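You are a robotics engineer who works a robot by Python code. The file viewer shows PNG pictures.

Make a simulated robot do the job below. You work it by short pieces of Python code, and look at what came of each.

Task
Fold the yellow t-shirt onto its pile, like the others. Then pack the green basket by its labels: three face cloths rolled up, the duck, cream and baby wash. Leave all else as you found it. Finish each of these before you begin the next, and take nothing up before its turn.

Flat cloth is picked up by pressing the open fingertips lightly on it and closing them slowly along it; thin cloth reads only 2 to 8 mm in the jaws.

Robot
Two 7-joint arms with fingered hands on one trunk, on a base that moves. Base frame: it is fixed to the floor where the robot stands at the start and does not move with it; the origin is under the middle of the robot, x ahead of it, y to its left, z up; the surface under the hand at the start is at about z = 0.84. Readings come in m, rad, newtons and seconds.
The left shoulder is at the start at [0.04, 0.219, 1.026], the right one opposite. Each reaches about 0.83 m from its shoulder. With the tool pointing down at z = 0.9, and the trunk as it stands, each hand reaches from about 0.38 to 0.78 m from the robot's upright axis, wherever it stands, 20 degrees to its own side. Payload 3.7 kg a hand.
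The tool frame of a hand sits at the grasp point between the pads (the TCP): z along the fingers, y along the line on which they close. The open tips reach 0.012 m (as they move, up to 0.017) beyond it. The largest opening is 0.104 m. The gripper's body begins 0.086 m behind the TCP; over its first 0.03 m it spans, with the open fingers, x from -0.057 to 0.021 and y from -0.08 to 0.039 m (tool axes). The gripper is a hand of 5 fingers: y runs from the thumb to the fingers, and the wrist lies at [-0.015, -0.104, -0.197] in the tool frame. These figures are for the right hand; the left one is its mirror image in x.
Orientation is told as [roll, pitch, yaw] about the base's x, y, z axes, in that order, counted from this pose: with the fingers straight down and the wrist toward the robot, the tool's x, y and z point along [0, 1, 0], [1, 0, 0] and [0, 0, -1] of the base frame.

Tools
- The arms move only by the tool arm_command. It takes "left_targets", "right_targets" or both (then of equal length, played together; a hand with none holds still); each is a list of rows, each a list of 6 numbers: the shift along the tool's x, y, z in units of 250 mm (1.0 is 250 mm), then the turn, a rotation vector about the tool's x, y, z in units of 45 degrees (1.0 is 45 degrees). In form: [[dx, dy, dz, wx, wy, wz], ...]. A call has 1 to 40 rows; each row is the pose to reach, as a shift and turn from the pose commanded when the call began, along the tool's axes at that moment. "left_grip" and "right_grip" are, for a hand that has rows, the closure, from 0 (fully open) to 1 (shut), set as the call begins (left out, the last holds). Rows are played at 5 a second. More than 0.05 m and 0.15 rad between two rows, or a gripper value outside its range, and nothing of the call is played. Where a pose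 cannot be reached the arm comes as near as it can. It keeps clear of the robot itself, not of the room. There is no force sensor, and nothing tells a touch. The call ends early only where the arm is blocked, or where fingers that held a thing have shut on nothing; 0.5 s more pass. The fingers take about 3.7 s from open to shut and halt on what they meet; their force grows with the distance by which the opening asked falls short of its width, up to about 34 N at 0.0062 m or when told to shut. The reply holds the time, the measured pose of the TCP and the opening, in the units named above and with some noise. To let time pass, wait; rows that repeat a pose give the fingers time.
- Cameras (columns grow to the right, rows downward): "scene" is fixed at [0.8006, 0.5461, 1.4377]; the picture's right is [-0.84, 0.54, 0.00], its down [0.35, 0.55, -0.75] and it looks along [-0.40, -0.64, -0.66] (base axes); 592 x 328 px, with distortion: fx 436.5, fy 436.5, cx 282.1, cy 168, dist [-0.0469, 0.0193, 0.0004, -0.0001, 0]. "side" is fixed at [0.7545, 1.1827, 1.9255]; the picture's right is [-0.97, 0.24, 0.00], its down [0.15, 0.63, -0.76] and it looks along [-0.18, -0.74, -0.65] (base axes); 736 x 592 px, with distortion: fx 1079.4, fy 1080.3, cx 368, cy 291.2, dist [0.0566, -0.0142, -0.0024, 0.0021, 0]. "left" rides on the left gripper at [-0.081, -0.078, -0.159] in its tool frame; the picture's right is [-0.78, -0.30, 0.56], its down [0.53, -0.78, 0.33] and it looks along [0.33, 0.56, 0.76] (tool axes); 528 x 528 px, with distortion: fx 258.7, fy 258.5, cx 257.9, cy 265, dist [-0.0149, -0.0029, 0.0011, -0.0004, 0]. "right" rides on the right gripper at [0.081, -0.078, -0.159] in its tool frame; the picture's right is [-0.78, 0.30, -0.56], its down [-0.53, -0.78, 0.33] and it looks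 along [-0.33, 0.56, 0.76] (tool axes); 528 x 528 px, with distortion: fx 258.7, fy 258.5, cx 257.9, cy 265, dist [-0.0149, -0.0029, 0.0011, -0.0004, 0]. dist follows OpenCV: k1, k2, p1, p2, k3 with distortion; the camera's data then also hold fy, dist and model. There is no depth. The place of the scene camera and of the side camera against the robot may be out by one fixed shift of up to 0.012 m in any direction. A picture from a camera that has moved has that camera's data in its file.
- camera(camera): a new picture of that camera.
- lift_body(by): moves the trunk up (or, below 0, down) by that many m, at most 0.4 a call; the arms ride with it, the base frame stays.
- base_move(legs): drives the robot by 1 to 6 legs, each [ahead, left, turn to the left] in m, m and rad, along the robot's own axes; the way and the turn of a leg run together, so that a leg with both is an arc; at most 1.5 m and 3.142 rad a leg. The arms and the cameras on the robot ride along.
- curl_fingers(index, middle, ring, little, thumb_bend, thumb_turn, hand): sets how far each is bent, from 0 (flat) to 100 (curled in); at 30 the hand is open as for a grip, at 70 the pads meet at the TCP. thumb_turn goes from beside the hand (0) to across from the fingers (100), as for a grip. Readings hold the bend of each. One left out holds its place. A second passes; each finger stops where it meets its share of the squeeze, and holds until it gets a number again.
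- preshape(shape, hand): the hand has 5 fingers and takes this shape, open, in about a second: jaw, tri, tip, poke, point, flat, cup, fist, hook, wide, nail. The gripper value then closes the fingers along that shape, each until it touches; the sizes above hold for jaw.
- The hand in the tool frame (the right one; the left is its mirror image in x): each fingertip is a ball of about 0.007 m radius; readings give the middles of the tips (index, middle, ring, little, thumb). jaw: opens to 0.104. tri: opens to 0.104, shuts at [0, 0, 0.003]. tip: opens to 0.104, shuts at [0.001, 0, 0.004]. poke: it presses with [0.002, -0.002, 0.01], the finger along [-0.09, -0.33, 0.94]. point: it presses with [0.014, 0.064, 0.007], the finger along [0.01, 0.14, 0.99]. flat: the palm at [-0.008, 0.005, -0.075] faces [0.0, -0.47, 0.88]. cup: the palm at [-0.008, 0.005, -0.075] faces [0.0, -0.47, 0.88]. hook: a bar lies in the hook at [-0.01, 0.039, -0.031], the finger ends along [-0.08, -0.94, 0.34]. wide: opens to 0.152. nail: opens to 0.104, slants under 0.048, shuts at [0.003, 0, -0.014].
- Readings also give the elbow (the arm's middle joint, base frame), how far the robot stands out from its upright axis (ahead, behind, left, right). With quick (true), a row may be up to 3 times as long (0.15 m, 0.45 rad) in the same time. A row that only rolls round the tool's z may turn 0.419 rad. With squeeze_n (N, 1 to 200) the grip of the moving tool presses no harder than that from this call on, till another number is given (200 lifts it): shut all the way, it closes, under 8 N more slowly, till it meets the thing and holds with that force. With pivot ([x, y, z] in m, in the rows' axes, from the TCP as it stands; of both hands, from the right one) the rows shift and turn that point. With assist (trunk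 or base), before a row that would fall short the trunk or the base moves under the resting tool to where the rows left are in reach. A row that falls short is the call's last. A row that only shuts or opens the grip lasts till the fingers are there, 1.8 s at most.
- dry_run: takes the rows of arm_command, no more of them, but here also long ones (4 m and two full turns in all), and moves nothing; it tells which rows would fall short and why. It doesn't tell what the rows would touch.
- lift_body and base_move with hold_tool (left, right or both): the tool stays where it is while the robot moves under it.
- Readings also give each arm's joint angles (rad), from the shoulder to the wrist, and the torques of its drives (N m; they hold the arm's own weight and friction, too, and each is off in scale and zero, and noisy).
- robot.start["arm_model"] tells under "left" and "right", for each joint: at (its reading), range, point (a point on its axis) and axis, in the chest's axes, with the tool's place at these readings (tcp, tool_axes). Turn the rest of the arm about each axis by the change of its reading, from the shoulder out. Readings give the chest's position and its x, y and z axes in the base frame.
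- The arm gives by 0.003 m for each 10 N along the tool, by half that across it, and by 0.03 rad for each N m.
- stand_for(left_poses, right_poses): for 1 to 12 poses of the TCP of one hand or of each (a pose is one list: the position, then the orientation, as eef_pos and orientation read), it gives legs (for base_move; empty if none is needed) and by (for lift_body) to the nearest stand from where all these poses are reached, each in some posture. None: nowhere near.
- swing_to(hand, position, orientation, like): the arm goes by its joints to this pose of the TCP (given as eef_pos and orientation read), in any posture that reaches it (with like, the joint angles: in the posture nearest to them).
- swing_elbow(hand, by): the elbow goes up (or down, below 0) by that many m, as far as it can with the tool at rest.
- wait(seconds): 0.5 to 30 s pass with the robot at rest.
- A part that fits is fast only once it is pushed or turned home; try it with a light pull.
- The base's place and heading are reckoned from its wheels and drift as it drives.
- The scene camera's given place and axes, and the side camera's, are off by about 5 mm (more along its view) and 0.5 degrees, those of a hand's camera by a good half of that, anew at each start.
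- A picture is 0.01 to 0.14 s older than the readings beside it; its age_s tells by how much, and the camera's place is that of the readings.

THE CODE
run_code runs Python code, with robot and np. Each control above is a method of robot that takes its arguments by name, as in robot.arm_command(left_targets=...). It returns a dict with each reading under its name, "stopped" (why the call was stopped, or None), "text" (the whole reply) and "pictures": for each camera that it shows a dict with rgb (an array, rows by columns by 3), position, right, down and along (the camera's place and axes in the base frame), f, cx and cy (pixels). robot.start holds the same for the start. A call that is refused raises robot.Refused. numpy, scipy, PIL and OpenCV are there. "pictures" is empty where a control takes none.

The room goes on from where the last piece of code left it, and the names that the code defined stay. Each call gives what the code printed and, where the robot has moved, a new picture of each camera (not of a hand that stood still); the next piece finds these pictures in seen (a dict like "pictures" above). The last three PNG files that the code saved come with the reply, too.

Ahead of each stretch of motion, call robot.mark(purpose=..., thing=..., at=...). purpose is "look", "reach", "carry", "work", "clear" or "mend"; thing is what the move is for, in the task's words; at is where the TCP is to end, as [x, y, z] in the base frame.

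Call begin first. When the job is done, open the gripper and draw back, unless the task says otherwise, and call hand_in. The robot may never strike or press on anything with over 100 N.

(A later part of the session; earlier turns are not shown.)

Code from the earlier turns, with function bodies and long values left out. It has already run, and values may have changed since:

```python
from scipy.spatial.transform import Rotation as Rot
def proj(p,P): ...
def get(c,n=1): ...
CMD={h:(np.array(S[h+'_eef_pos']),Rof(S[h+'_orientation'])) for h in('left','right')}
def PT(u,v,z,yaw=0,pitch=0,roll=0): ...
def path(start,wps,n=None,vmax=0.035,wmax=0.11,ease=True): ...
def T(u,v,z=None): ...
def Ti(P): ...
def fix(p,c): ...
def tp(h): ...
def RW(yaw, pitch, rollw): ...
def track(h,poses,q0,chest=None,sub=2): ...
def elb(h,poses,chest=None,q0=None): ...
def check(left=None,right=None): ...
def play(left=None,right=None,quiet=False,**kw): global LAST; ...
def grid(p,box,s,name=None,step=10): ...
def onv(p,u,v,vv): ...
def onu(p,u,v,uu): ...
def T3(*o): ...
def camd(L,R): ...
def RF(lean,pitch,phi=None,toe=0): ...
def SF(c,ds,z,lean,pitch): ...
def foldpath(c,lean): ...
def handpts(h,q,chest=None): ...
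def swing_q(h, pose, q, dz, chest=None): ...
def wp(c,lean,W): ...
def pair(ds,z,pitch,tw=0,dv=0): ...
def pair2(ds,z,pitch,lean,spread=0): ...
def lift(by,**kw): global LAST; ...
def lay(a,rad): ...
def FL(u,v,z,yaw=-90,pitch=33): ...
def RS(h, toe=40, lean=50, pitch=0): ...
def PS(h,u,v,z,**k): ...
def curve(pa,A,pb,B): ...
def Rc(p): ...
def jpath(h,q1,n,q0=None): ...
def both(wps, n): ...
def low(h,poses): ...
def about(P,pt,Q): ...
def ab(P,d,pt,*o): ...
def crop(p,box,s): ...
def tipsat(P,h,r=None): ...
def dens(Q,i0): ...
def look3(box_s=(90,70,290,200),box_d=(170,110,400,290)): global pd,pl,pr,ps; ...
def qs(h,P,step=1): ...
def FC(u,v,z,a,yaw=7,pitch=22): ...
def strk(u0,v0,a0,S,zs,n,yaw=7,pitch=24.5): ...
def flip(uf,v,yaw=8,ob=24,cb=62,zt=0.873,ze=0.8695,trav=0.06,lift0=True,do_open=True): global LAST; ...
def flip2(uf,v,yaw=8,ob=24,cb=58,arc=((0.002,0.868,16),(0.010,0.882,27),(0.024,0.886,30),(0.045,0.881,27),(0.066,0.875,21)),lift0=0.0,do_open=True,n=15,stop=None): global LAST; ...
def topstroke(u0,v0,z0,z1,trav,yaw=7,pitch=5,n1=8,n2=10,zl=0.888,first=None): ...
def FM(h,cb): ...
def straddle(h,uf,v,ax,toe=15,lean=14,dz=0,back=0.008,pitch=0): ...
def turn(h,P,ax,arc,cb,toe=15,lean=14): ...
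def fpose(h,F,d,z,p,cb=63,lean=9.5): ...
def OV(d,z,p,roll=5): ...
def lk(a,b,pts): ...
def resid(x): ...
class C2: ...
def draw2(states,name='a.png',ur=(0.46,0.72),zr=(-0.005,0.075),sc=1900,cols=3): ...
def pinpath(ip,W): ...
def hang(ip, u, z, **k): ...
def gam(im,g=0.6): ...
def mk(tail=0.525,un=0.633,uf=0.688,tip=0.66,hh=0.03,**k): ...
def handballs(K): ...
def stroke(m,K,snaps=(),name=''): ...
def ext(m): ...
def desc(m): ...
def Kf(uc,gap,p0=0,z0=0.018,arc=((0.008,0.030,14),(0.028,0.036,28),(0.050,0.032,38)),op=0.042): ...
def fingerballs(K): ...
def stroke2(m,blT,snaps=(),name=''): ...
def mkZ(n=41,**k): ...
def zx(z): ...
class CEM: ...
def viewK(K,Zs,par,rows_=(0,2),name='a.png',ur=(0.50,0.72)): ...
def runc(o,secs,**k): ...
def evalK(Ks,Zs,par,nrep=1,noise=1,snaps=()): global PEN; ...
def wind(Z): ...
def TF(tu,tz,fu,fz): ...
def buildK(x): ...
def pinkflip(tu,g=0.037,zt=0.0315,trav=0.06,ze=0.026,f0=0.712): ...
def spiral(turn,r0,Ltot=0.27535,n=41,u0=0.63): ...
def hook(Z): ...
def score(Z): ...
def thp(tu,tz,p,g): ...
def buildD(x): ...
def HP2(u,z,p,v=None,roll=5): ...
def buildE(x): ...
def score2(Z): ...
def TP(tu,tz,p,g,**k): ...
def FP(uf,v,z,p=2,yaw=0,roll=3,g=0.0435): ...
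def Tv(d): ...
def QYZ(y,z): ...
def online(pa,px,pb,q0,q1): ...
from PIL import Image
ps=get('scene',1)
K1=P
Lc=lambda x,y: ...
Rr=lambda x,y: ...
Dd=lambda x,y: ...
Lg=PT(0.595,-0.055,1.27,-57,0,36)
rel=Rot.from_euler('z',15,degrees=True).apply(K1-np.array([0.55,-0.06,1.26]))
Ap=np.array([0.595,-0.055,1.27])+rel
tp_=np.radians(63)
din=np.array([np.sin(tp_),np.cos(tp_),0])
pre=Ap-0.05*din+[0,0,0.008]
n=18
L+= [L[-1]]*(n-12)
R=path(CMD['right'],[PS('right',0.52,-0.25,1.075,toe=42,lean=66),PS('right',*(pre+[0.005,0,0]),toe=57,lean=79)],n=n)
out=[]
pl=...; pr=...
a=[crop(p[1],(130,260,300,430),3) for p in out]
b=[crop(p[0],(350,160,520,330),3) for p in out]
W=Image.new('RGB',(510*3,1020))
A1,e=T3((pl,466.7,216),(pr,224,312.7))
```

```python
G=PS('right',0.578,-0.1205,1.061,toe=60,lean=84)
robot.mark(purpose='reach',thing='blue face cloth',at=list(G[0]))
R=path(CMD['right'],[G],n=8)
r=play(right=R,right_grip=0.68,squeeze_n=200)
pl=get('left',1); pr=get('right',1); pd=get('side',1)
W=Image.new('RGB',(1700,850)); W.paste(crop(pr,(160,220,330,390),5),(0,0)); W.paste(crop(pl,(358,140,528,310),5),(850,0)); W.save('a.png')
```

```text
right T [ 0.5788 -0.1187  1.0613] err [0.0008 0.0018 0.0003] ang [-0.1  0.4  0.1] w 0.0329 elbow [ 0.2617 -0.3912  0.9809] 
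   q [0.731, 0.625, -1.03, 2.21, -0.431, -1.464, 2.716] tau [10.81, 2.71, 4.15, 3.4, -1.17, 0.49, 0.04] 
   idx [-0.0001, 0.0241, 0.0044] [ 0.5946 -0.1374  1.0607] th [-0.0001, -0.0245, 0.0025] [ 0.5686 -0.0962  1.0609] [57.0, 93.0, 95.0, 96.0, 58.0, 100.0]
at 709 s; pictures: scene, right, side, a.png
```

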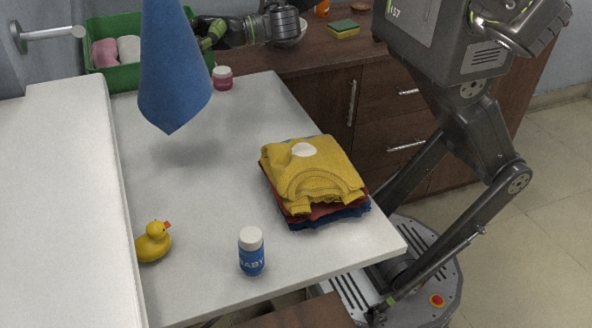

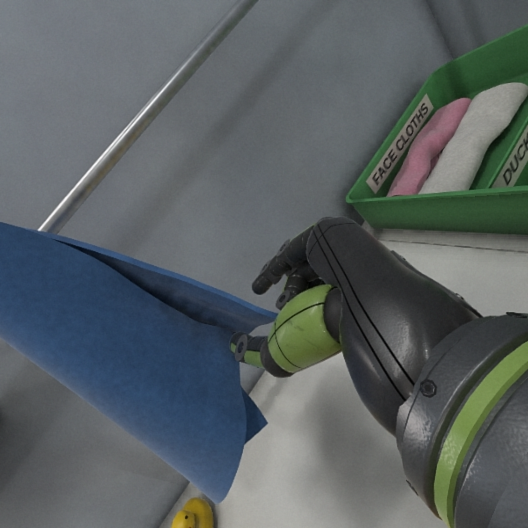

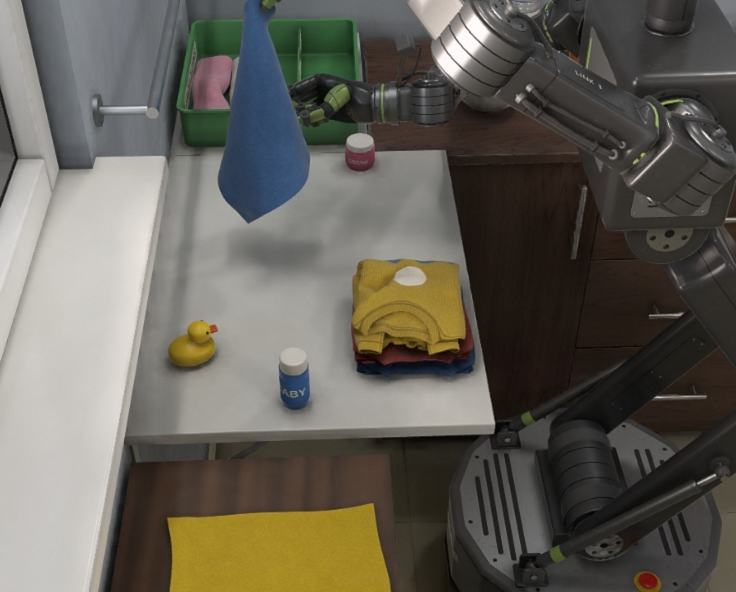

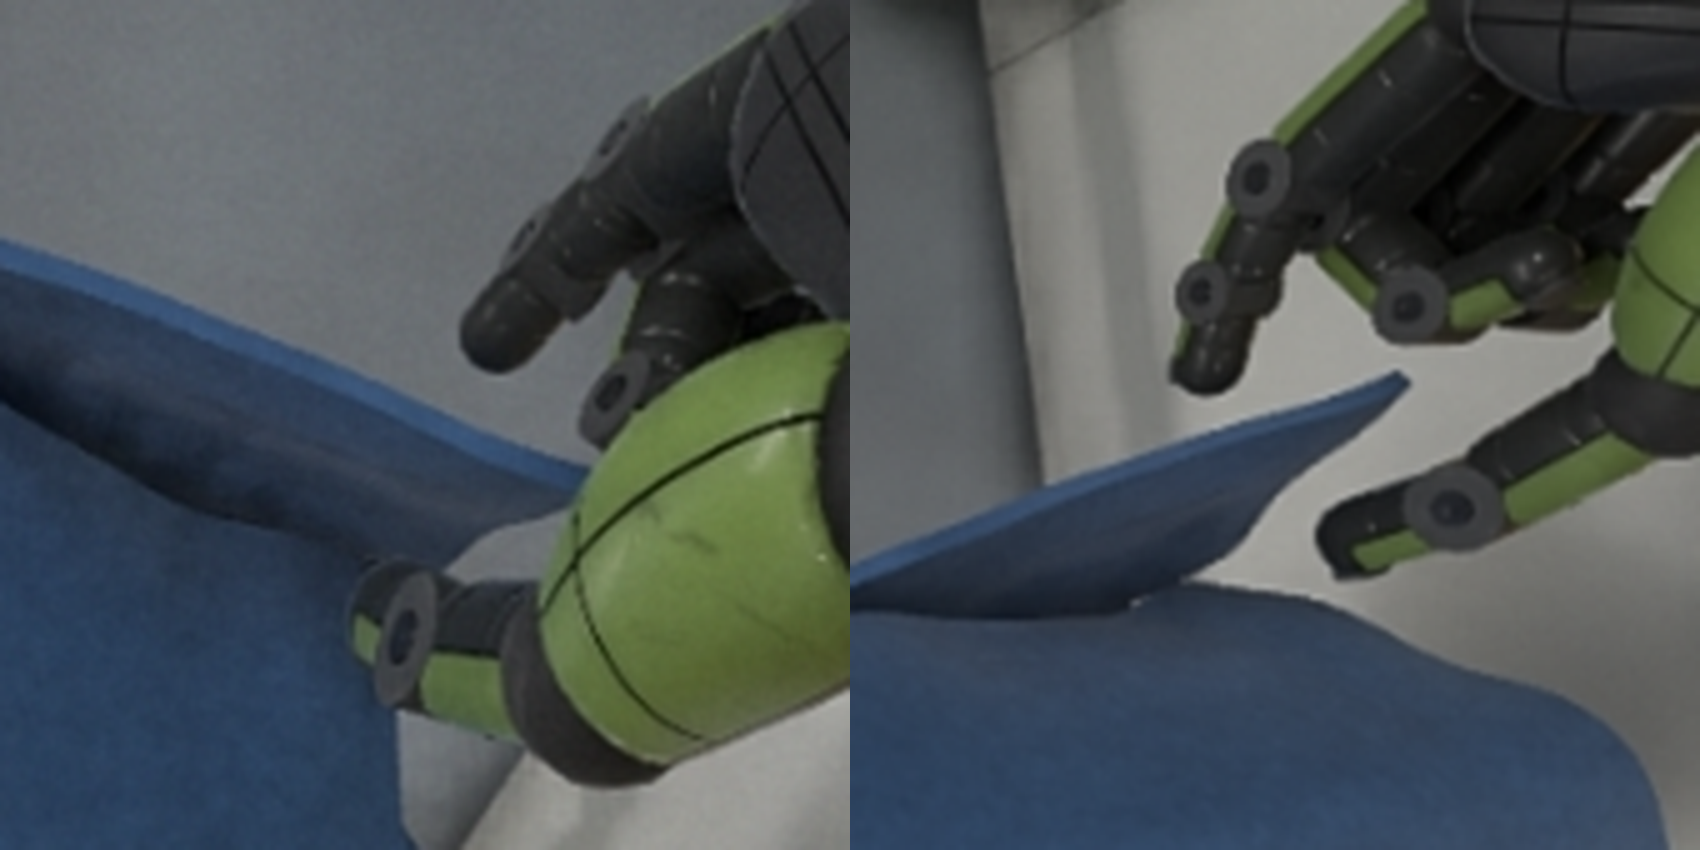

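```python
r=play(right=[CMD['right']]*7,right_grip=1,squeeze_n=200)
pl=get('left',1); pr=get('right',1); pd=get('side',1)
W=Image.new('RGB',(1700,850)); W.paste(crop(pr,(160,220,330,390),5),(0,0)); W.paste(crop(pl,(358,140,528,310),5),(850,0)); W.save('a.png')
```

```text
right T [ 0.5786 -0.1183  1.0609] err [ 0.0006  0.0022 -0.0001] ang [-0.1  0.3 -0. ] w 0.0 elbow [ 0.2626 -0.3902  0.9801] 
   q [0.731, 0.621, -1.031, 2.21, -0.433, -1.466, 2.716] tau [10.24, 1.98, 4.23, 3.27, -1.05, 0.47, -0.02] 
   idx [0.0016, 0.0075, 0.0039] [ 0.5859 -0.1228  1.0621] th [0.0004, -0.0072, 0.004] [ 0.5785 -0.1101  1.0609] [65.0, 100.0, 100.0, 100.0, 70.0, 100.0]
at 712 s; pictures: scene, right, side, a.png
```

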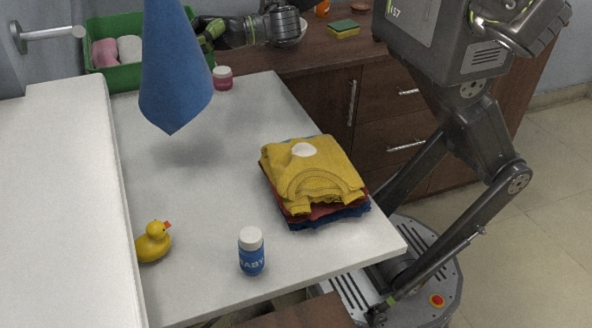

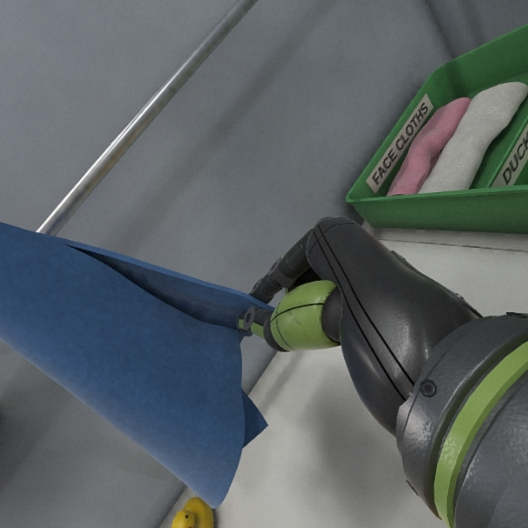

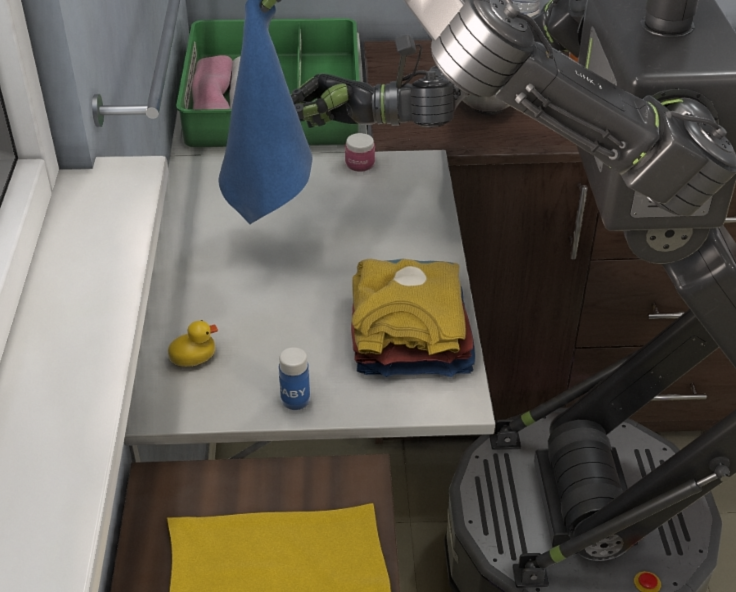

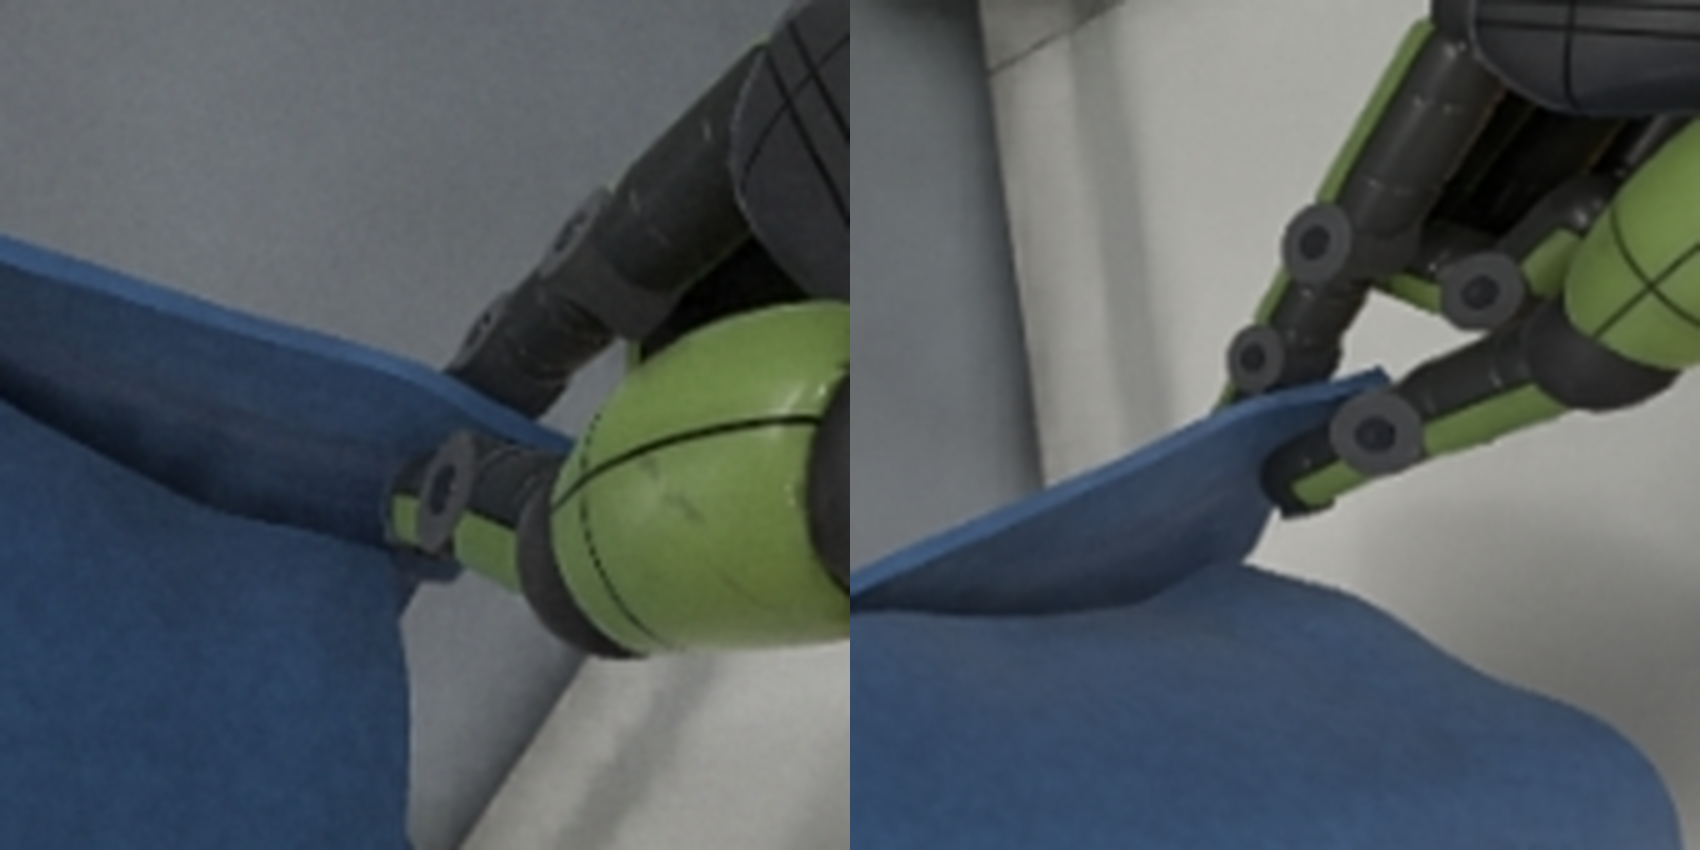

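```python
def pr_(mid,al,du,dist):
    d=np.array([du,np.cos(np.radians(al)),np.sin(np.radians(al))]); d=d/np.linalg.norm(d)*dist/2
    return np.array(mid)+d,np.array(mid)-d
Lw=[];Rw=[]
for mid,al,du,dist,ly,lr,toe,lean in [((0.572,-0.10,1.185),48,0.03,0.215,-70,34,40,58),((0.548,-0.11,1.172),24,0.01,0.215,-85,32,24,36),((0.52,-0.113,1.13),0,0,0.218,-98,28,12,19)]:
    a,b=pr_(mid,al,du,dist); Lw.append(PT(*a,ly,0,lr)); Rw.append(PS('right',*b,toe=toe,lean=lean))
n=20
L=path(CMD['left'],Lw,n=n); R=path(CMD['right'],Rw,n=n)
print(check(L,R),camd(L,R),np.round([np.linalg.norm(a[0]-b[0]) for a,b in zip(L,R)],3))
qs('right',R,3); qs('left',L,3)
```

```text
left elbow lowest [0.3461 0.3711 1.233 ] last [0.3461 0.3711 1.233 ] v range 0.2415 0.3711 wrist last [0.4561 0.1105 1.3111] maxerr 0.0000 q [ 1.77  0.57 -1.38  1.77  1.73 -1.04 -0.63]
right elbow lowest [ 0.2621 -0.4047  0.9896] last [ 0.2573 -0.4836  1.1614] v range -0.4914 -0.4047 wrist last [ 0.4015 -0.2769  1.3116] maxerr 0.0000 q [ 1.45  1.02 -0.91  2.02  1.26 -1.57  1.22]
every row is in reach
True [0.2  0.19 0.19 0.19 0.2  0.21 0.22 0.22 0.23 0.24 0.25 0.26 0.27 0.28
 0.28 0.28 0.29 0.29 0.29 0.29] [0.218 0.216 0.215 0.214 0.214 0.214 0.214 0.213 0.211 0.209 0.208 0.208
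 0.209 0.21  0.211 0.212 0.214 0.215 0.217 0.218]
[ 0.75  0.67 -1.01  2.23 -0.34 -1.44  2.68] [ 0.26 -0.4   0.99] 0.0
[ 0.85  0.8  -0.94  2.29 -0.02 -1.37  2.53] [ 0.26 -0.44  1.03] 0.0
[ 0.98  0.94 -0.88  2.28  0.38 -1.29  2.31] [ 0.25 -0.47  1.07] 0.0
[ 1.14  1.03 -0.86  2.2   0.77 -1.26  2.  ] [ 0.24 -0.49  1.11] 0.0
[ 1.27  1.06 -0.86  2.11  1.05 -1.33  1.66] [ 0.24 -0.49  1.13] 0.0
[ 1.36  1.05 -0.88  2.05  1.18 -1.44  1.43] [ 0.25 -0.49  1.15] 0.0
[ 1.43  1.03 -0.9   2.03  1.24 -1.54  1.27] [ 0.25 -0.49  1.16] 0.0
[ 2.16  0.14 -1.52  1.28  1.46 -1.26 -0.01] [0.34 0.24 1.35] 0.0
[ 2.13  0.23 -1.48  1.35  1.5  -1.24 -0.09] [0.34 0.27 1.34] 0.0
[ 2.1   0.31 -1.44  1.43  1.56 -1.21 -0.21] [0.34 0.29 1.33] 0.0
[ 2.03  0.4  -1.4   1.53  1.62 -1.17 -0.32] [0.34 0.32 1.31] 0.0
[ 1.95  0.47 -1.38  1.63  1.67 -1.12 -0.43] [0.34 0.34 1.28] 0.0
[ 1.87  0.52 -1.37  1.7   1.7  -1.08 -0.52] [0.35 0.36 1.26] 0.0
[ 1.8   0.56 -1.38  1.75  1.73 -1.05 -0.6 ] [0.35 0.37 1.24] 0.0
at 712 s; pictures: scene, side
```

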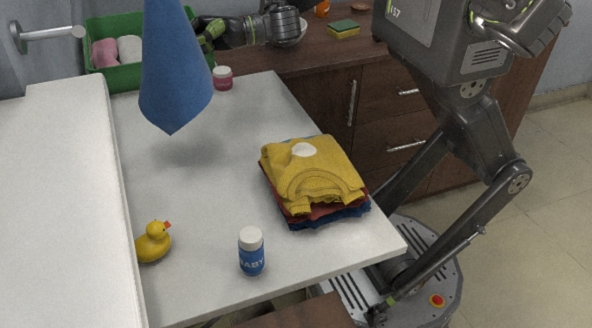

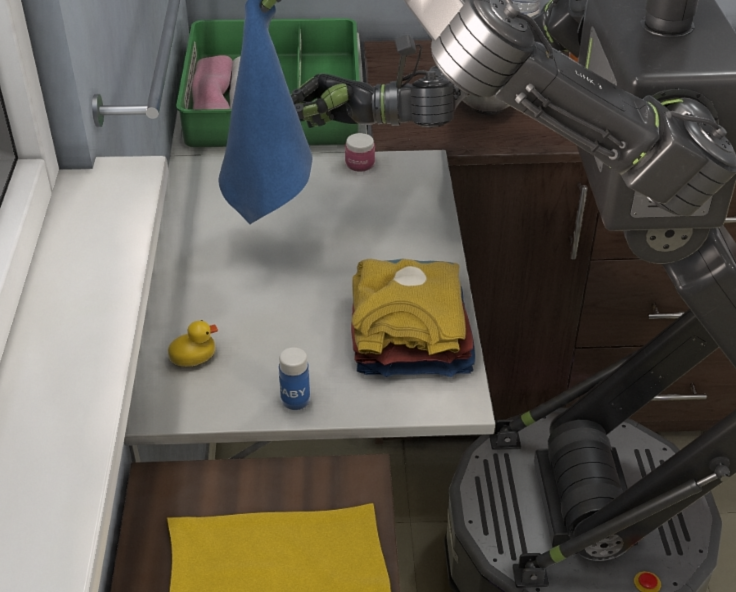

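```python
robot.mark(purpose='carry',thing='blue face cloth',at=list(T(0.62,-0.113,0.89)))
r=play(L,R)
look3((110,0,330,180),(220,0,440,280))
```

```text
left T [ 0.5194 -0.0031  1.131 ] err [-0.0006  0.0009  0.001 ] ang [-0.   0.3  0.2] w 0.0 elbow [0.345  0.3743 1.2351] 
   q [1.78, 0.571, -1.381, 1.772, 1.735, -1.042, -0.614] tau [9.42, -0.64, 8.17, -1.59, 0.12, 0.69, -0.25] 
   idx [-0.0022, 0.005, 0.0045] [ 0.5189 -0.0081  1.126 ] th [0.0004, -0.0101, 0.0023] [0.5222 0.0067 1.1291] [69.0, 100.0, 100.0, 100.0, 68.0, 100.0]
right T [ 0.5206 -0.22    1.1301] err [0.0006 0.002  0.0001] ang [ 0. -0. -0.] w 0.0 elbow [ 0.2579 -0.4797  1.159 ] 
   q [1.424, 1.011, -0.88, 2.03, 1.25, -1.587, 1.22] tau [10.05, 2.3, 5.5, -1.0, -0.52, 0.76, 0.13] 
   idx [0.0016, 0.0075, 0.0039] [ 0.5285 -0.2188  1.1269] th [0.0006, -0.0069, 0.0039] [ 0.5142 -0.2168  1.1266] [65.0, 100.0, 100.0, 100.0, 70.0, 100.0]
at 718 s; pictures: scene, right, left, side, h.png, s.png
```

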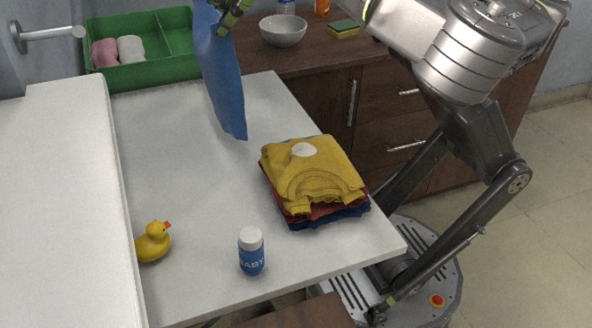

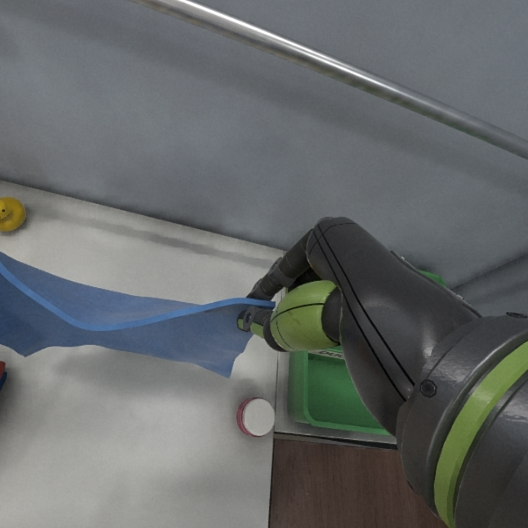

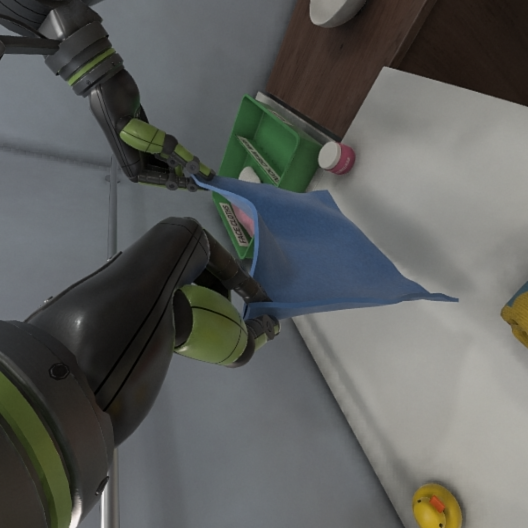

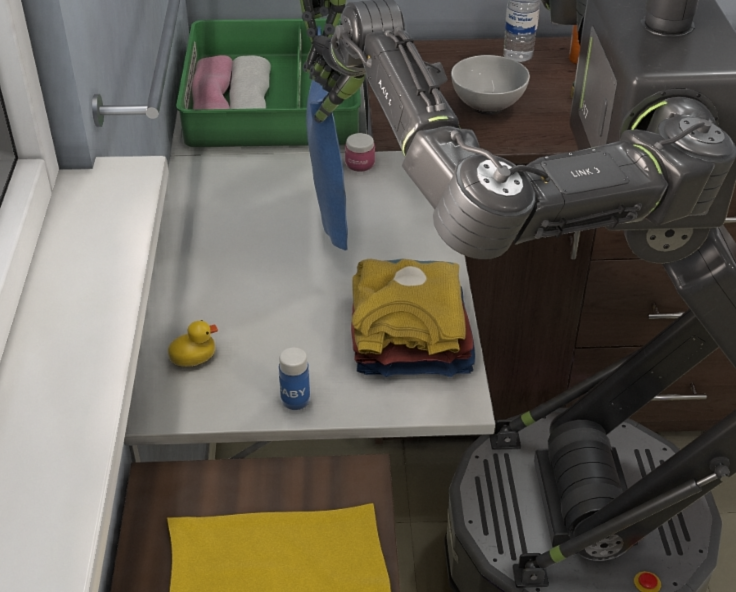

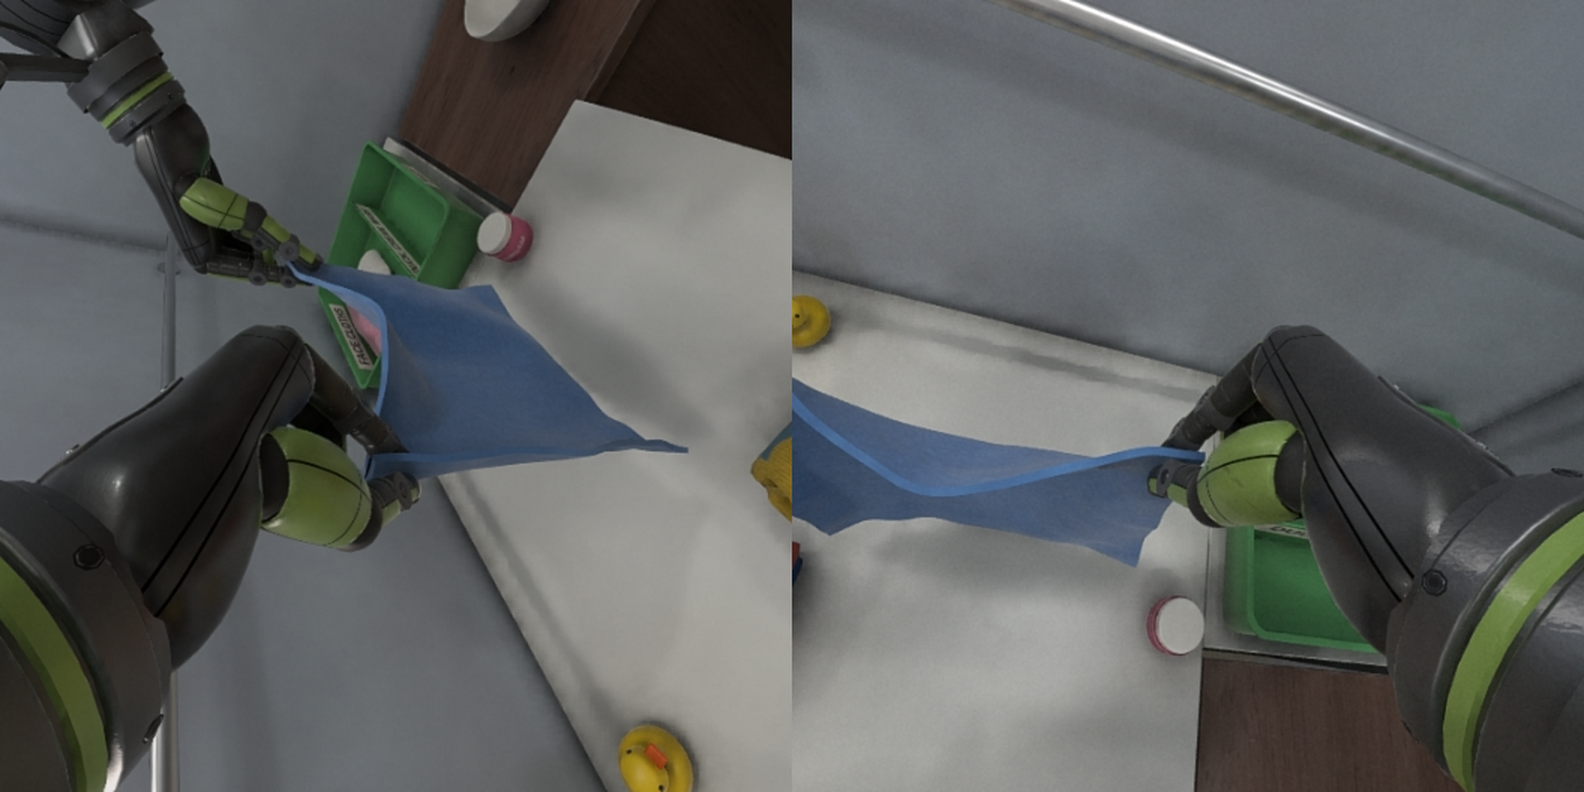

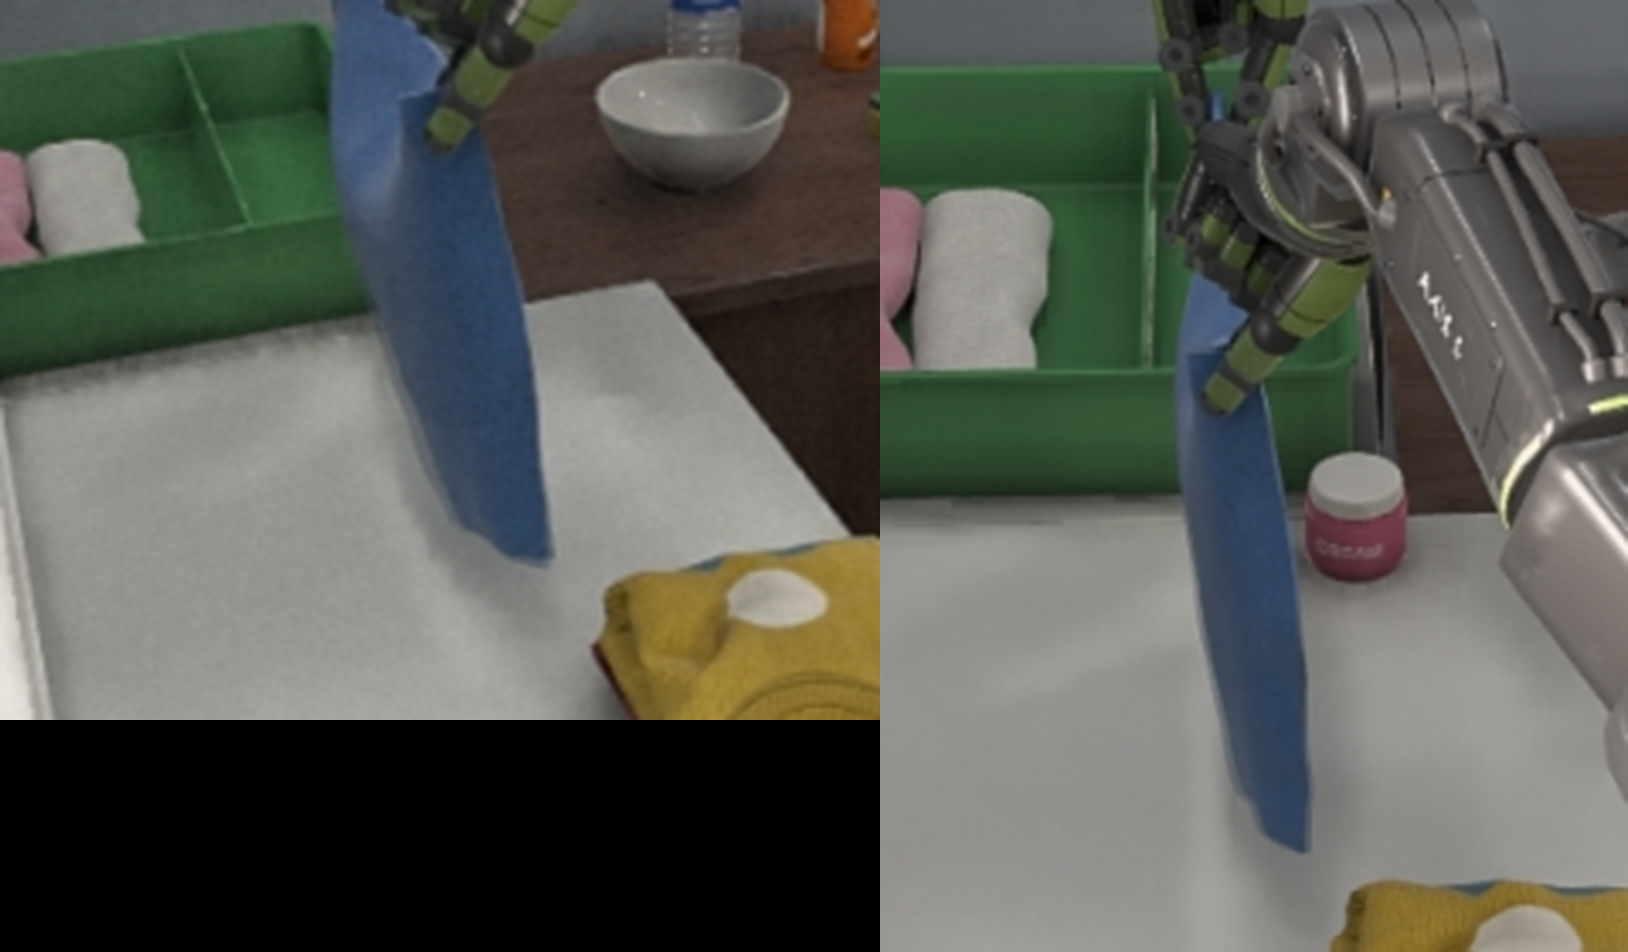

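```python
h=lambda x,y:(x/1.5,y/1.5); hr=lambda x,y:((x-792)/1.5,y/1.5)
sd=lambda x,y:(220+(x-880)/3.4,y/3.4); sc=lambda x,y:(110+x/4,y/4)
print('D',T3((pl,*h(688,450)),(pr,*hr(830,534)),(pd,*sd(1308,850)),(ps,*sc(551,563))))
print('C',T3((pl,*h(492,286)),(pr,*hr(1138,567))))
# top edge
for px in [(1100,465),(1010,482),(935,492),(880,468),(830,428),(795,392)]:
    best=None
    pts=[(300,277),(335,290),(368,304),(381,318),(385,345),(385,380),(378,420),(372,450)]
    for q0,q1 in zip(pts,pts[1:]):
        P=online(pr,hr(*px),pl,h(*q0),h(*q1)); uv=proj(pl,T(*P))[0]*1.5
        t=(uv-q0)@(np.array(q1)-q0)/np.sum((np.array(q1)-q0)**2)
        if -0.1<=t<=1.1: print(px,P,round(t,2))
print('bottom-left bend',T3((pd,*sd(1235,790)),(ps,*sc(458,522))))
```

```text
D (array([0.4909, 0.0185, 0.8981]), [0.0021, 0.0015, 0.0007, 0.0008])
C (array([ 0.5035, -0.2495,  0.8949]), [0.0003, 0.0003])
(1100, 465) [ 0.5173 -0.1853  1.1182] 0.76
(1100, 465) [ 0.5403 -0.187   1.0563] 0.11
(1010, 482) [ 0.5033 -0.145   1.109 ] 0.69
(1010, 482) [ 0.5069 -0.1428  1.0964] 0.3
(935, 492) [ 0.4914 -0.1165  1.114 ] 1.06
(935, 492) [ 0.4909 -0.1171  1.116 ] -0.05
(880, 468) [ 0.4982 -0.0895  1.1111] 0.72
(830, 428) [ 0.5107 -0.064   1.1151] 0.95
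(830, 428) [ 0.5108 -0.0639  1.115 ] -0.03
(795, 392) [ 0.5218 -0.0464  1.1211] 0.8
bottom-left bend (array([ 0.5241, -0.0375,  0.8913]), [0.0013, 0.0013])
at 718 s; pictures: none, as the robot has not moved
```

```python
VC=-0.113
def both2(wps,n):
    # u,z,half, left yaw, left roll, right toe, lean, pitch, du_left
    Lw=[PT(u+du,VC+hf,z,ly,0,lr) for u,z,hf,ly,lr,to,le,p,du in wps]
    Rw=[PS('right',u,VC-hf,z,toe=to,lean=le,pitch=p) for u,z,hf,ly,lr,to,le,p,du in wps]
    return path(CMD['left'],Lw,n=n),path(CMD['right'],Rw,n=n)
W1=[(0.513,1.08,0.113,-102,30,10,18,0,0),(0.532,1.04,0.114,-106,32,9,18,0,-0.002),(0.577,0.985,0.115,-112,34,8,18,3,-0.004),(0.62,0.942,0.115,-118,36,8,18,8,-0.005),(0.648,0.912,0.115,-122,38,8,18,14,-0.005)]
W2=[(0.645,0.886,0.115,-128,40,8,18,24,-0.005),(0.625,0.868,0.115,-132,42,8,18,32,-0.005)]
L,R=both2(W1+W2,30)
print(check(L,R))
qs('left',L,4); qs('right',R,4)
for P in L[-8::2]+[L[-1]]: print(Ti(P[0]+P[1]@[-0.081,-0.078,-0.159]),Ti(P[0]+P[1]@[0.015,-0.104,-0.197]))
P=R[-1]; print(Ti(P[0]+P[1]@[0.081,-0.078,-0.159]),Ti(P[0]+P[1]@[-0.015,-0.104,-0.197]))
print(tipsat(L[-1],'left'),tipsat(R[-1],'right'))
```

```text
left elbow lowest [0.3529 0.3153 1.0556] last [0.3529 0.3153 1.0556] v range 0.3048 0.3886 wrist last [0.6002 0.1605 1.0245] maxerr 0.0000 q [ 1.15  0.38 -1.26  1.05  2.03 -1.04 -2.22]
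right elbow lowest [ 0.1921 -0.4554  0.9904] last [ 0.1921 -0.4554  0.9904] v range -0.496 -0.4554 wrist last [ 0.4314 -0.2879  0.9627] maxerr 0.0000 q [ 0.5   0.87 -0.83  1.77 -0.1  -0.55  1.49]
every row is in reach
True
[ 1.76  0.58 -1.39  1.79  1.72 -1.02 -0.63] [0.34 0.38 1.23] 0.0
[ 1.68  0.62 -1.42  1.86  1.67 -0.95 -0.69] [0.34 0.39 1.21] 0.0
[ 1.59  0.63 -1.44  1.83  1.65 -0.88 -0.85] [0.34 0.39 1.18] 0.0
[ 1.48  0.6  -1.44  1.7   1.71 -0.84 -1.1 ] [0.35 0.38 1.15] 0.0
[ 1.38  0.54 -1.4   1.49  1.82 -0.86 -1.42] [0.35 0.36 1.12] 0.0
[ 1.3   0.43 -1.34  1.23  1.93 -0.93 -1.76] [0.36 0.33 1.1 ] 0.0
[ 1.23  0.36 -1.29  1.04  2.   -1.   -2.03] [0.36 0.31 1.08] 0.0
[ 1.17  0.36 -1.27  1.01  2.03 -1.04 -2.2 ] [0.36 0.31 1.06] 0.0
[ 1.4   1.03 -0.89  2.05  1.24 -1.56  1.22] [ 0.25 -0.49  1.15] 0.0
[ 1.3   1.08 -0.91  2.1   1.19 -1.46  1.2 ] [ 0.24 -0.5   1.14] 0.0
[ 1.2   1.08 -0.96  2.05  1.1  -1.34  1.16] [ 0.24 -0.49  1.12] 0.0
[ 1.12  1.03 -1.01  1.95  0.99 -1.19  1.11] [ 0.24 -0.49  1.1 ] 0.0
[ 1.04  0.96 -1.04  1.81  0.85 -1.02  1.09] [ 0.25 -0.47  1.08] 0.0
[ 0.94  0.9  -1.06  1.69  0.64 -0.81  1.12] [ 0.25 -0.46  1.06] 0.0
[ 0.77  0.9  -0.99  1.72  0.32 -0.66  1.29] [ 0.23 -0.46  1.03] 0.0
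[ 0.56  0.88 -0.87  1.76 -0.01 -0.57  1.45] [ 0.2  -0.46  1.  ] 0.0
[0.5459 0.1531 0.9909] [0.6043 0.1477 1.0797]
[0.5531 0.1591 0.9723] [0.6097 0.1515 1.0622]
[0.5586 0.1647 0.9554] [0.6133 0.1549 1.0463]
[0.5539 0.1693 0.9395] [0.6065 0.1584 1.0314]
[0.5484 0.1714 0.932 ] [0.5999 0.16   1.0244]
[ 0.4694 -0.1895  0.9786] [ 0.432  -0.2879  0.9628]
[[ 0.6177 -0.0026  0.8632]
 [ 0.597   0.0258  0.9171]
 [ 0.6035  0.0217  0.9336]
 [ 0.6094  0.0196  0.9451]
 [ 0.6281  0.0083  0.8666]] [[ 0.6333 -0.2263  0.8694]
 [ 0.5915 -0.2543  0.9107]
 [ 0.588  -0.2703  0.9086]
 [ 0.5846 -0.284   0.9079]
 [ 0.6213 -0.2253  0.8615]]
at 718 s; pictures: scene, side
```

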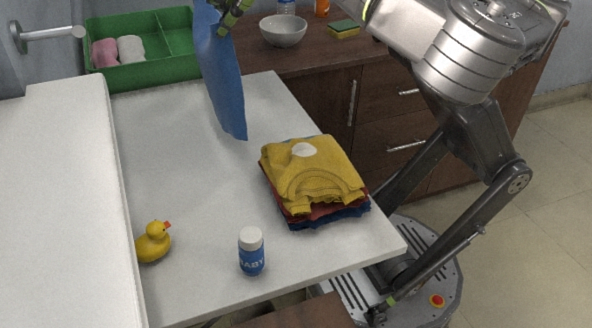

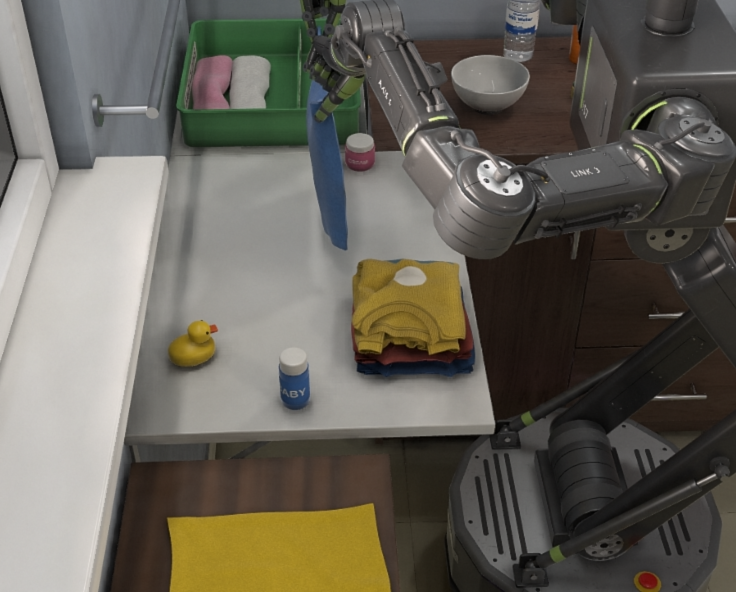

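```python
L,R=both2(W1,18)
r=play(L,R)
look3((110,60,310,190),(190,110,420,290))
```

```text
left T [0.643  0.0035 0.9117] err [ 0.      0.0015 -0.0003] ang [ 0.1 -0.1  0.4] w 0.0 elbow [0.3615 0.3213 1.0859] 
   q [1.258, 0.387, -1.307, 1.112, 1.951, -0.963, -1.899] tau [11.28, 0.98, 7.31, 2.72, 0.91, 0.48, -0.21] 
   idx [-0.0011, 0.0048, 0.0044] [ 0.6421 -0.0016  0.9075] th [-0.0004, -0.0089, 0.0025] [0.6487 0.0104 0.9095] [69.0, 100.0, 100.0, 100.0, 68.0, 100.0]
right T [ 0.6489 -0.2262  0.9122] err [0.0009 0.0018 0.0002] ang [0.3 0.1 0.1] w 0.0 elbow [ 0.2535 -0.4571  1.0591] 
   q [0.949, 0.901, -1.059, 1.693, 0.651, -0.806, 1.126] tau [12.12, 4.18, 6.4, 1.79, -0.54, 0.96, 0.09] 
   idx [0.0016, 0.0075, 0.0039] [ 0.6572 -0.2246  0.911 ] th [0.0006, -0.0069, 0.0039] [ 0.6433 -0.2235  0.9072] [65.0, 100.0, 100.0, 100.0, 70.0, 100.0]
at 722 s; pictures: scene, right, left, side, h.png, s.png
```

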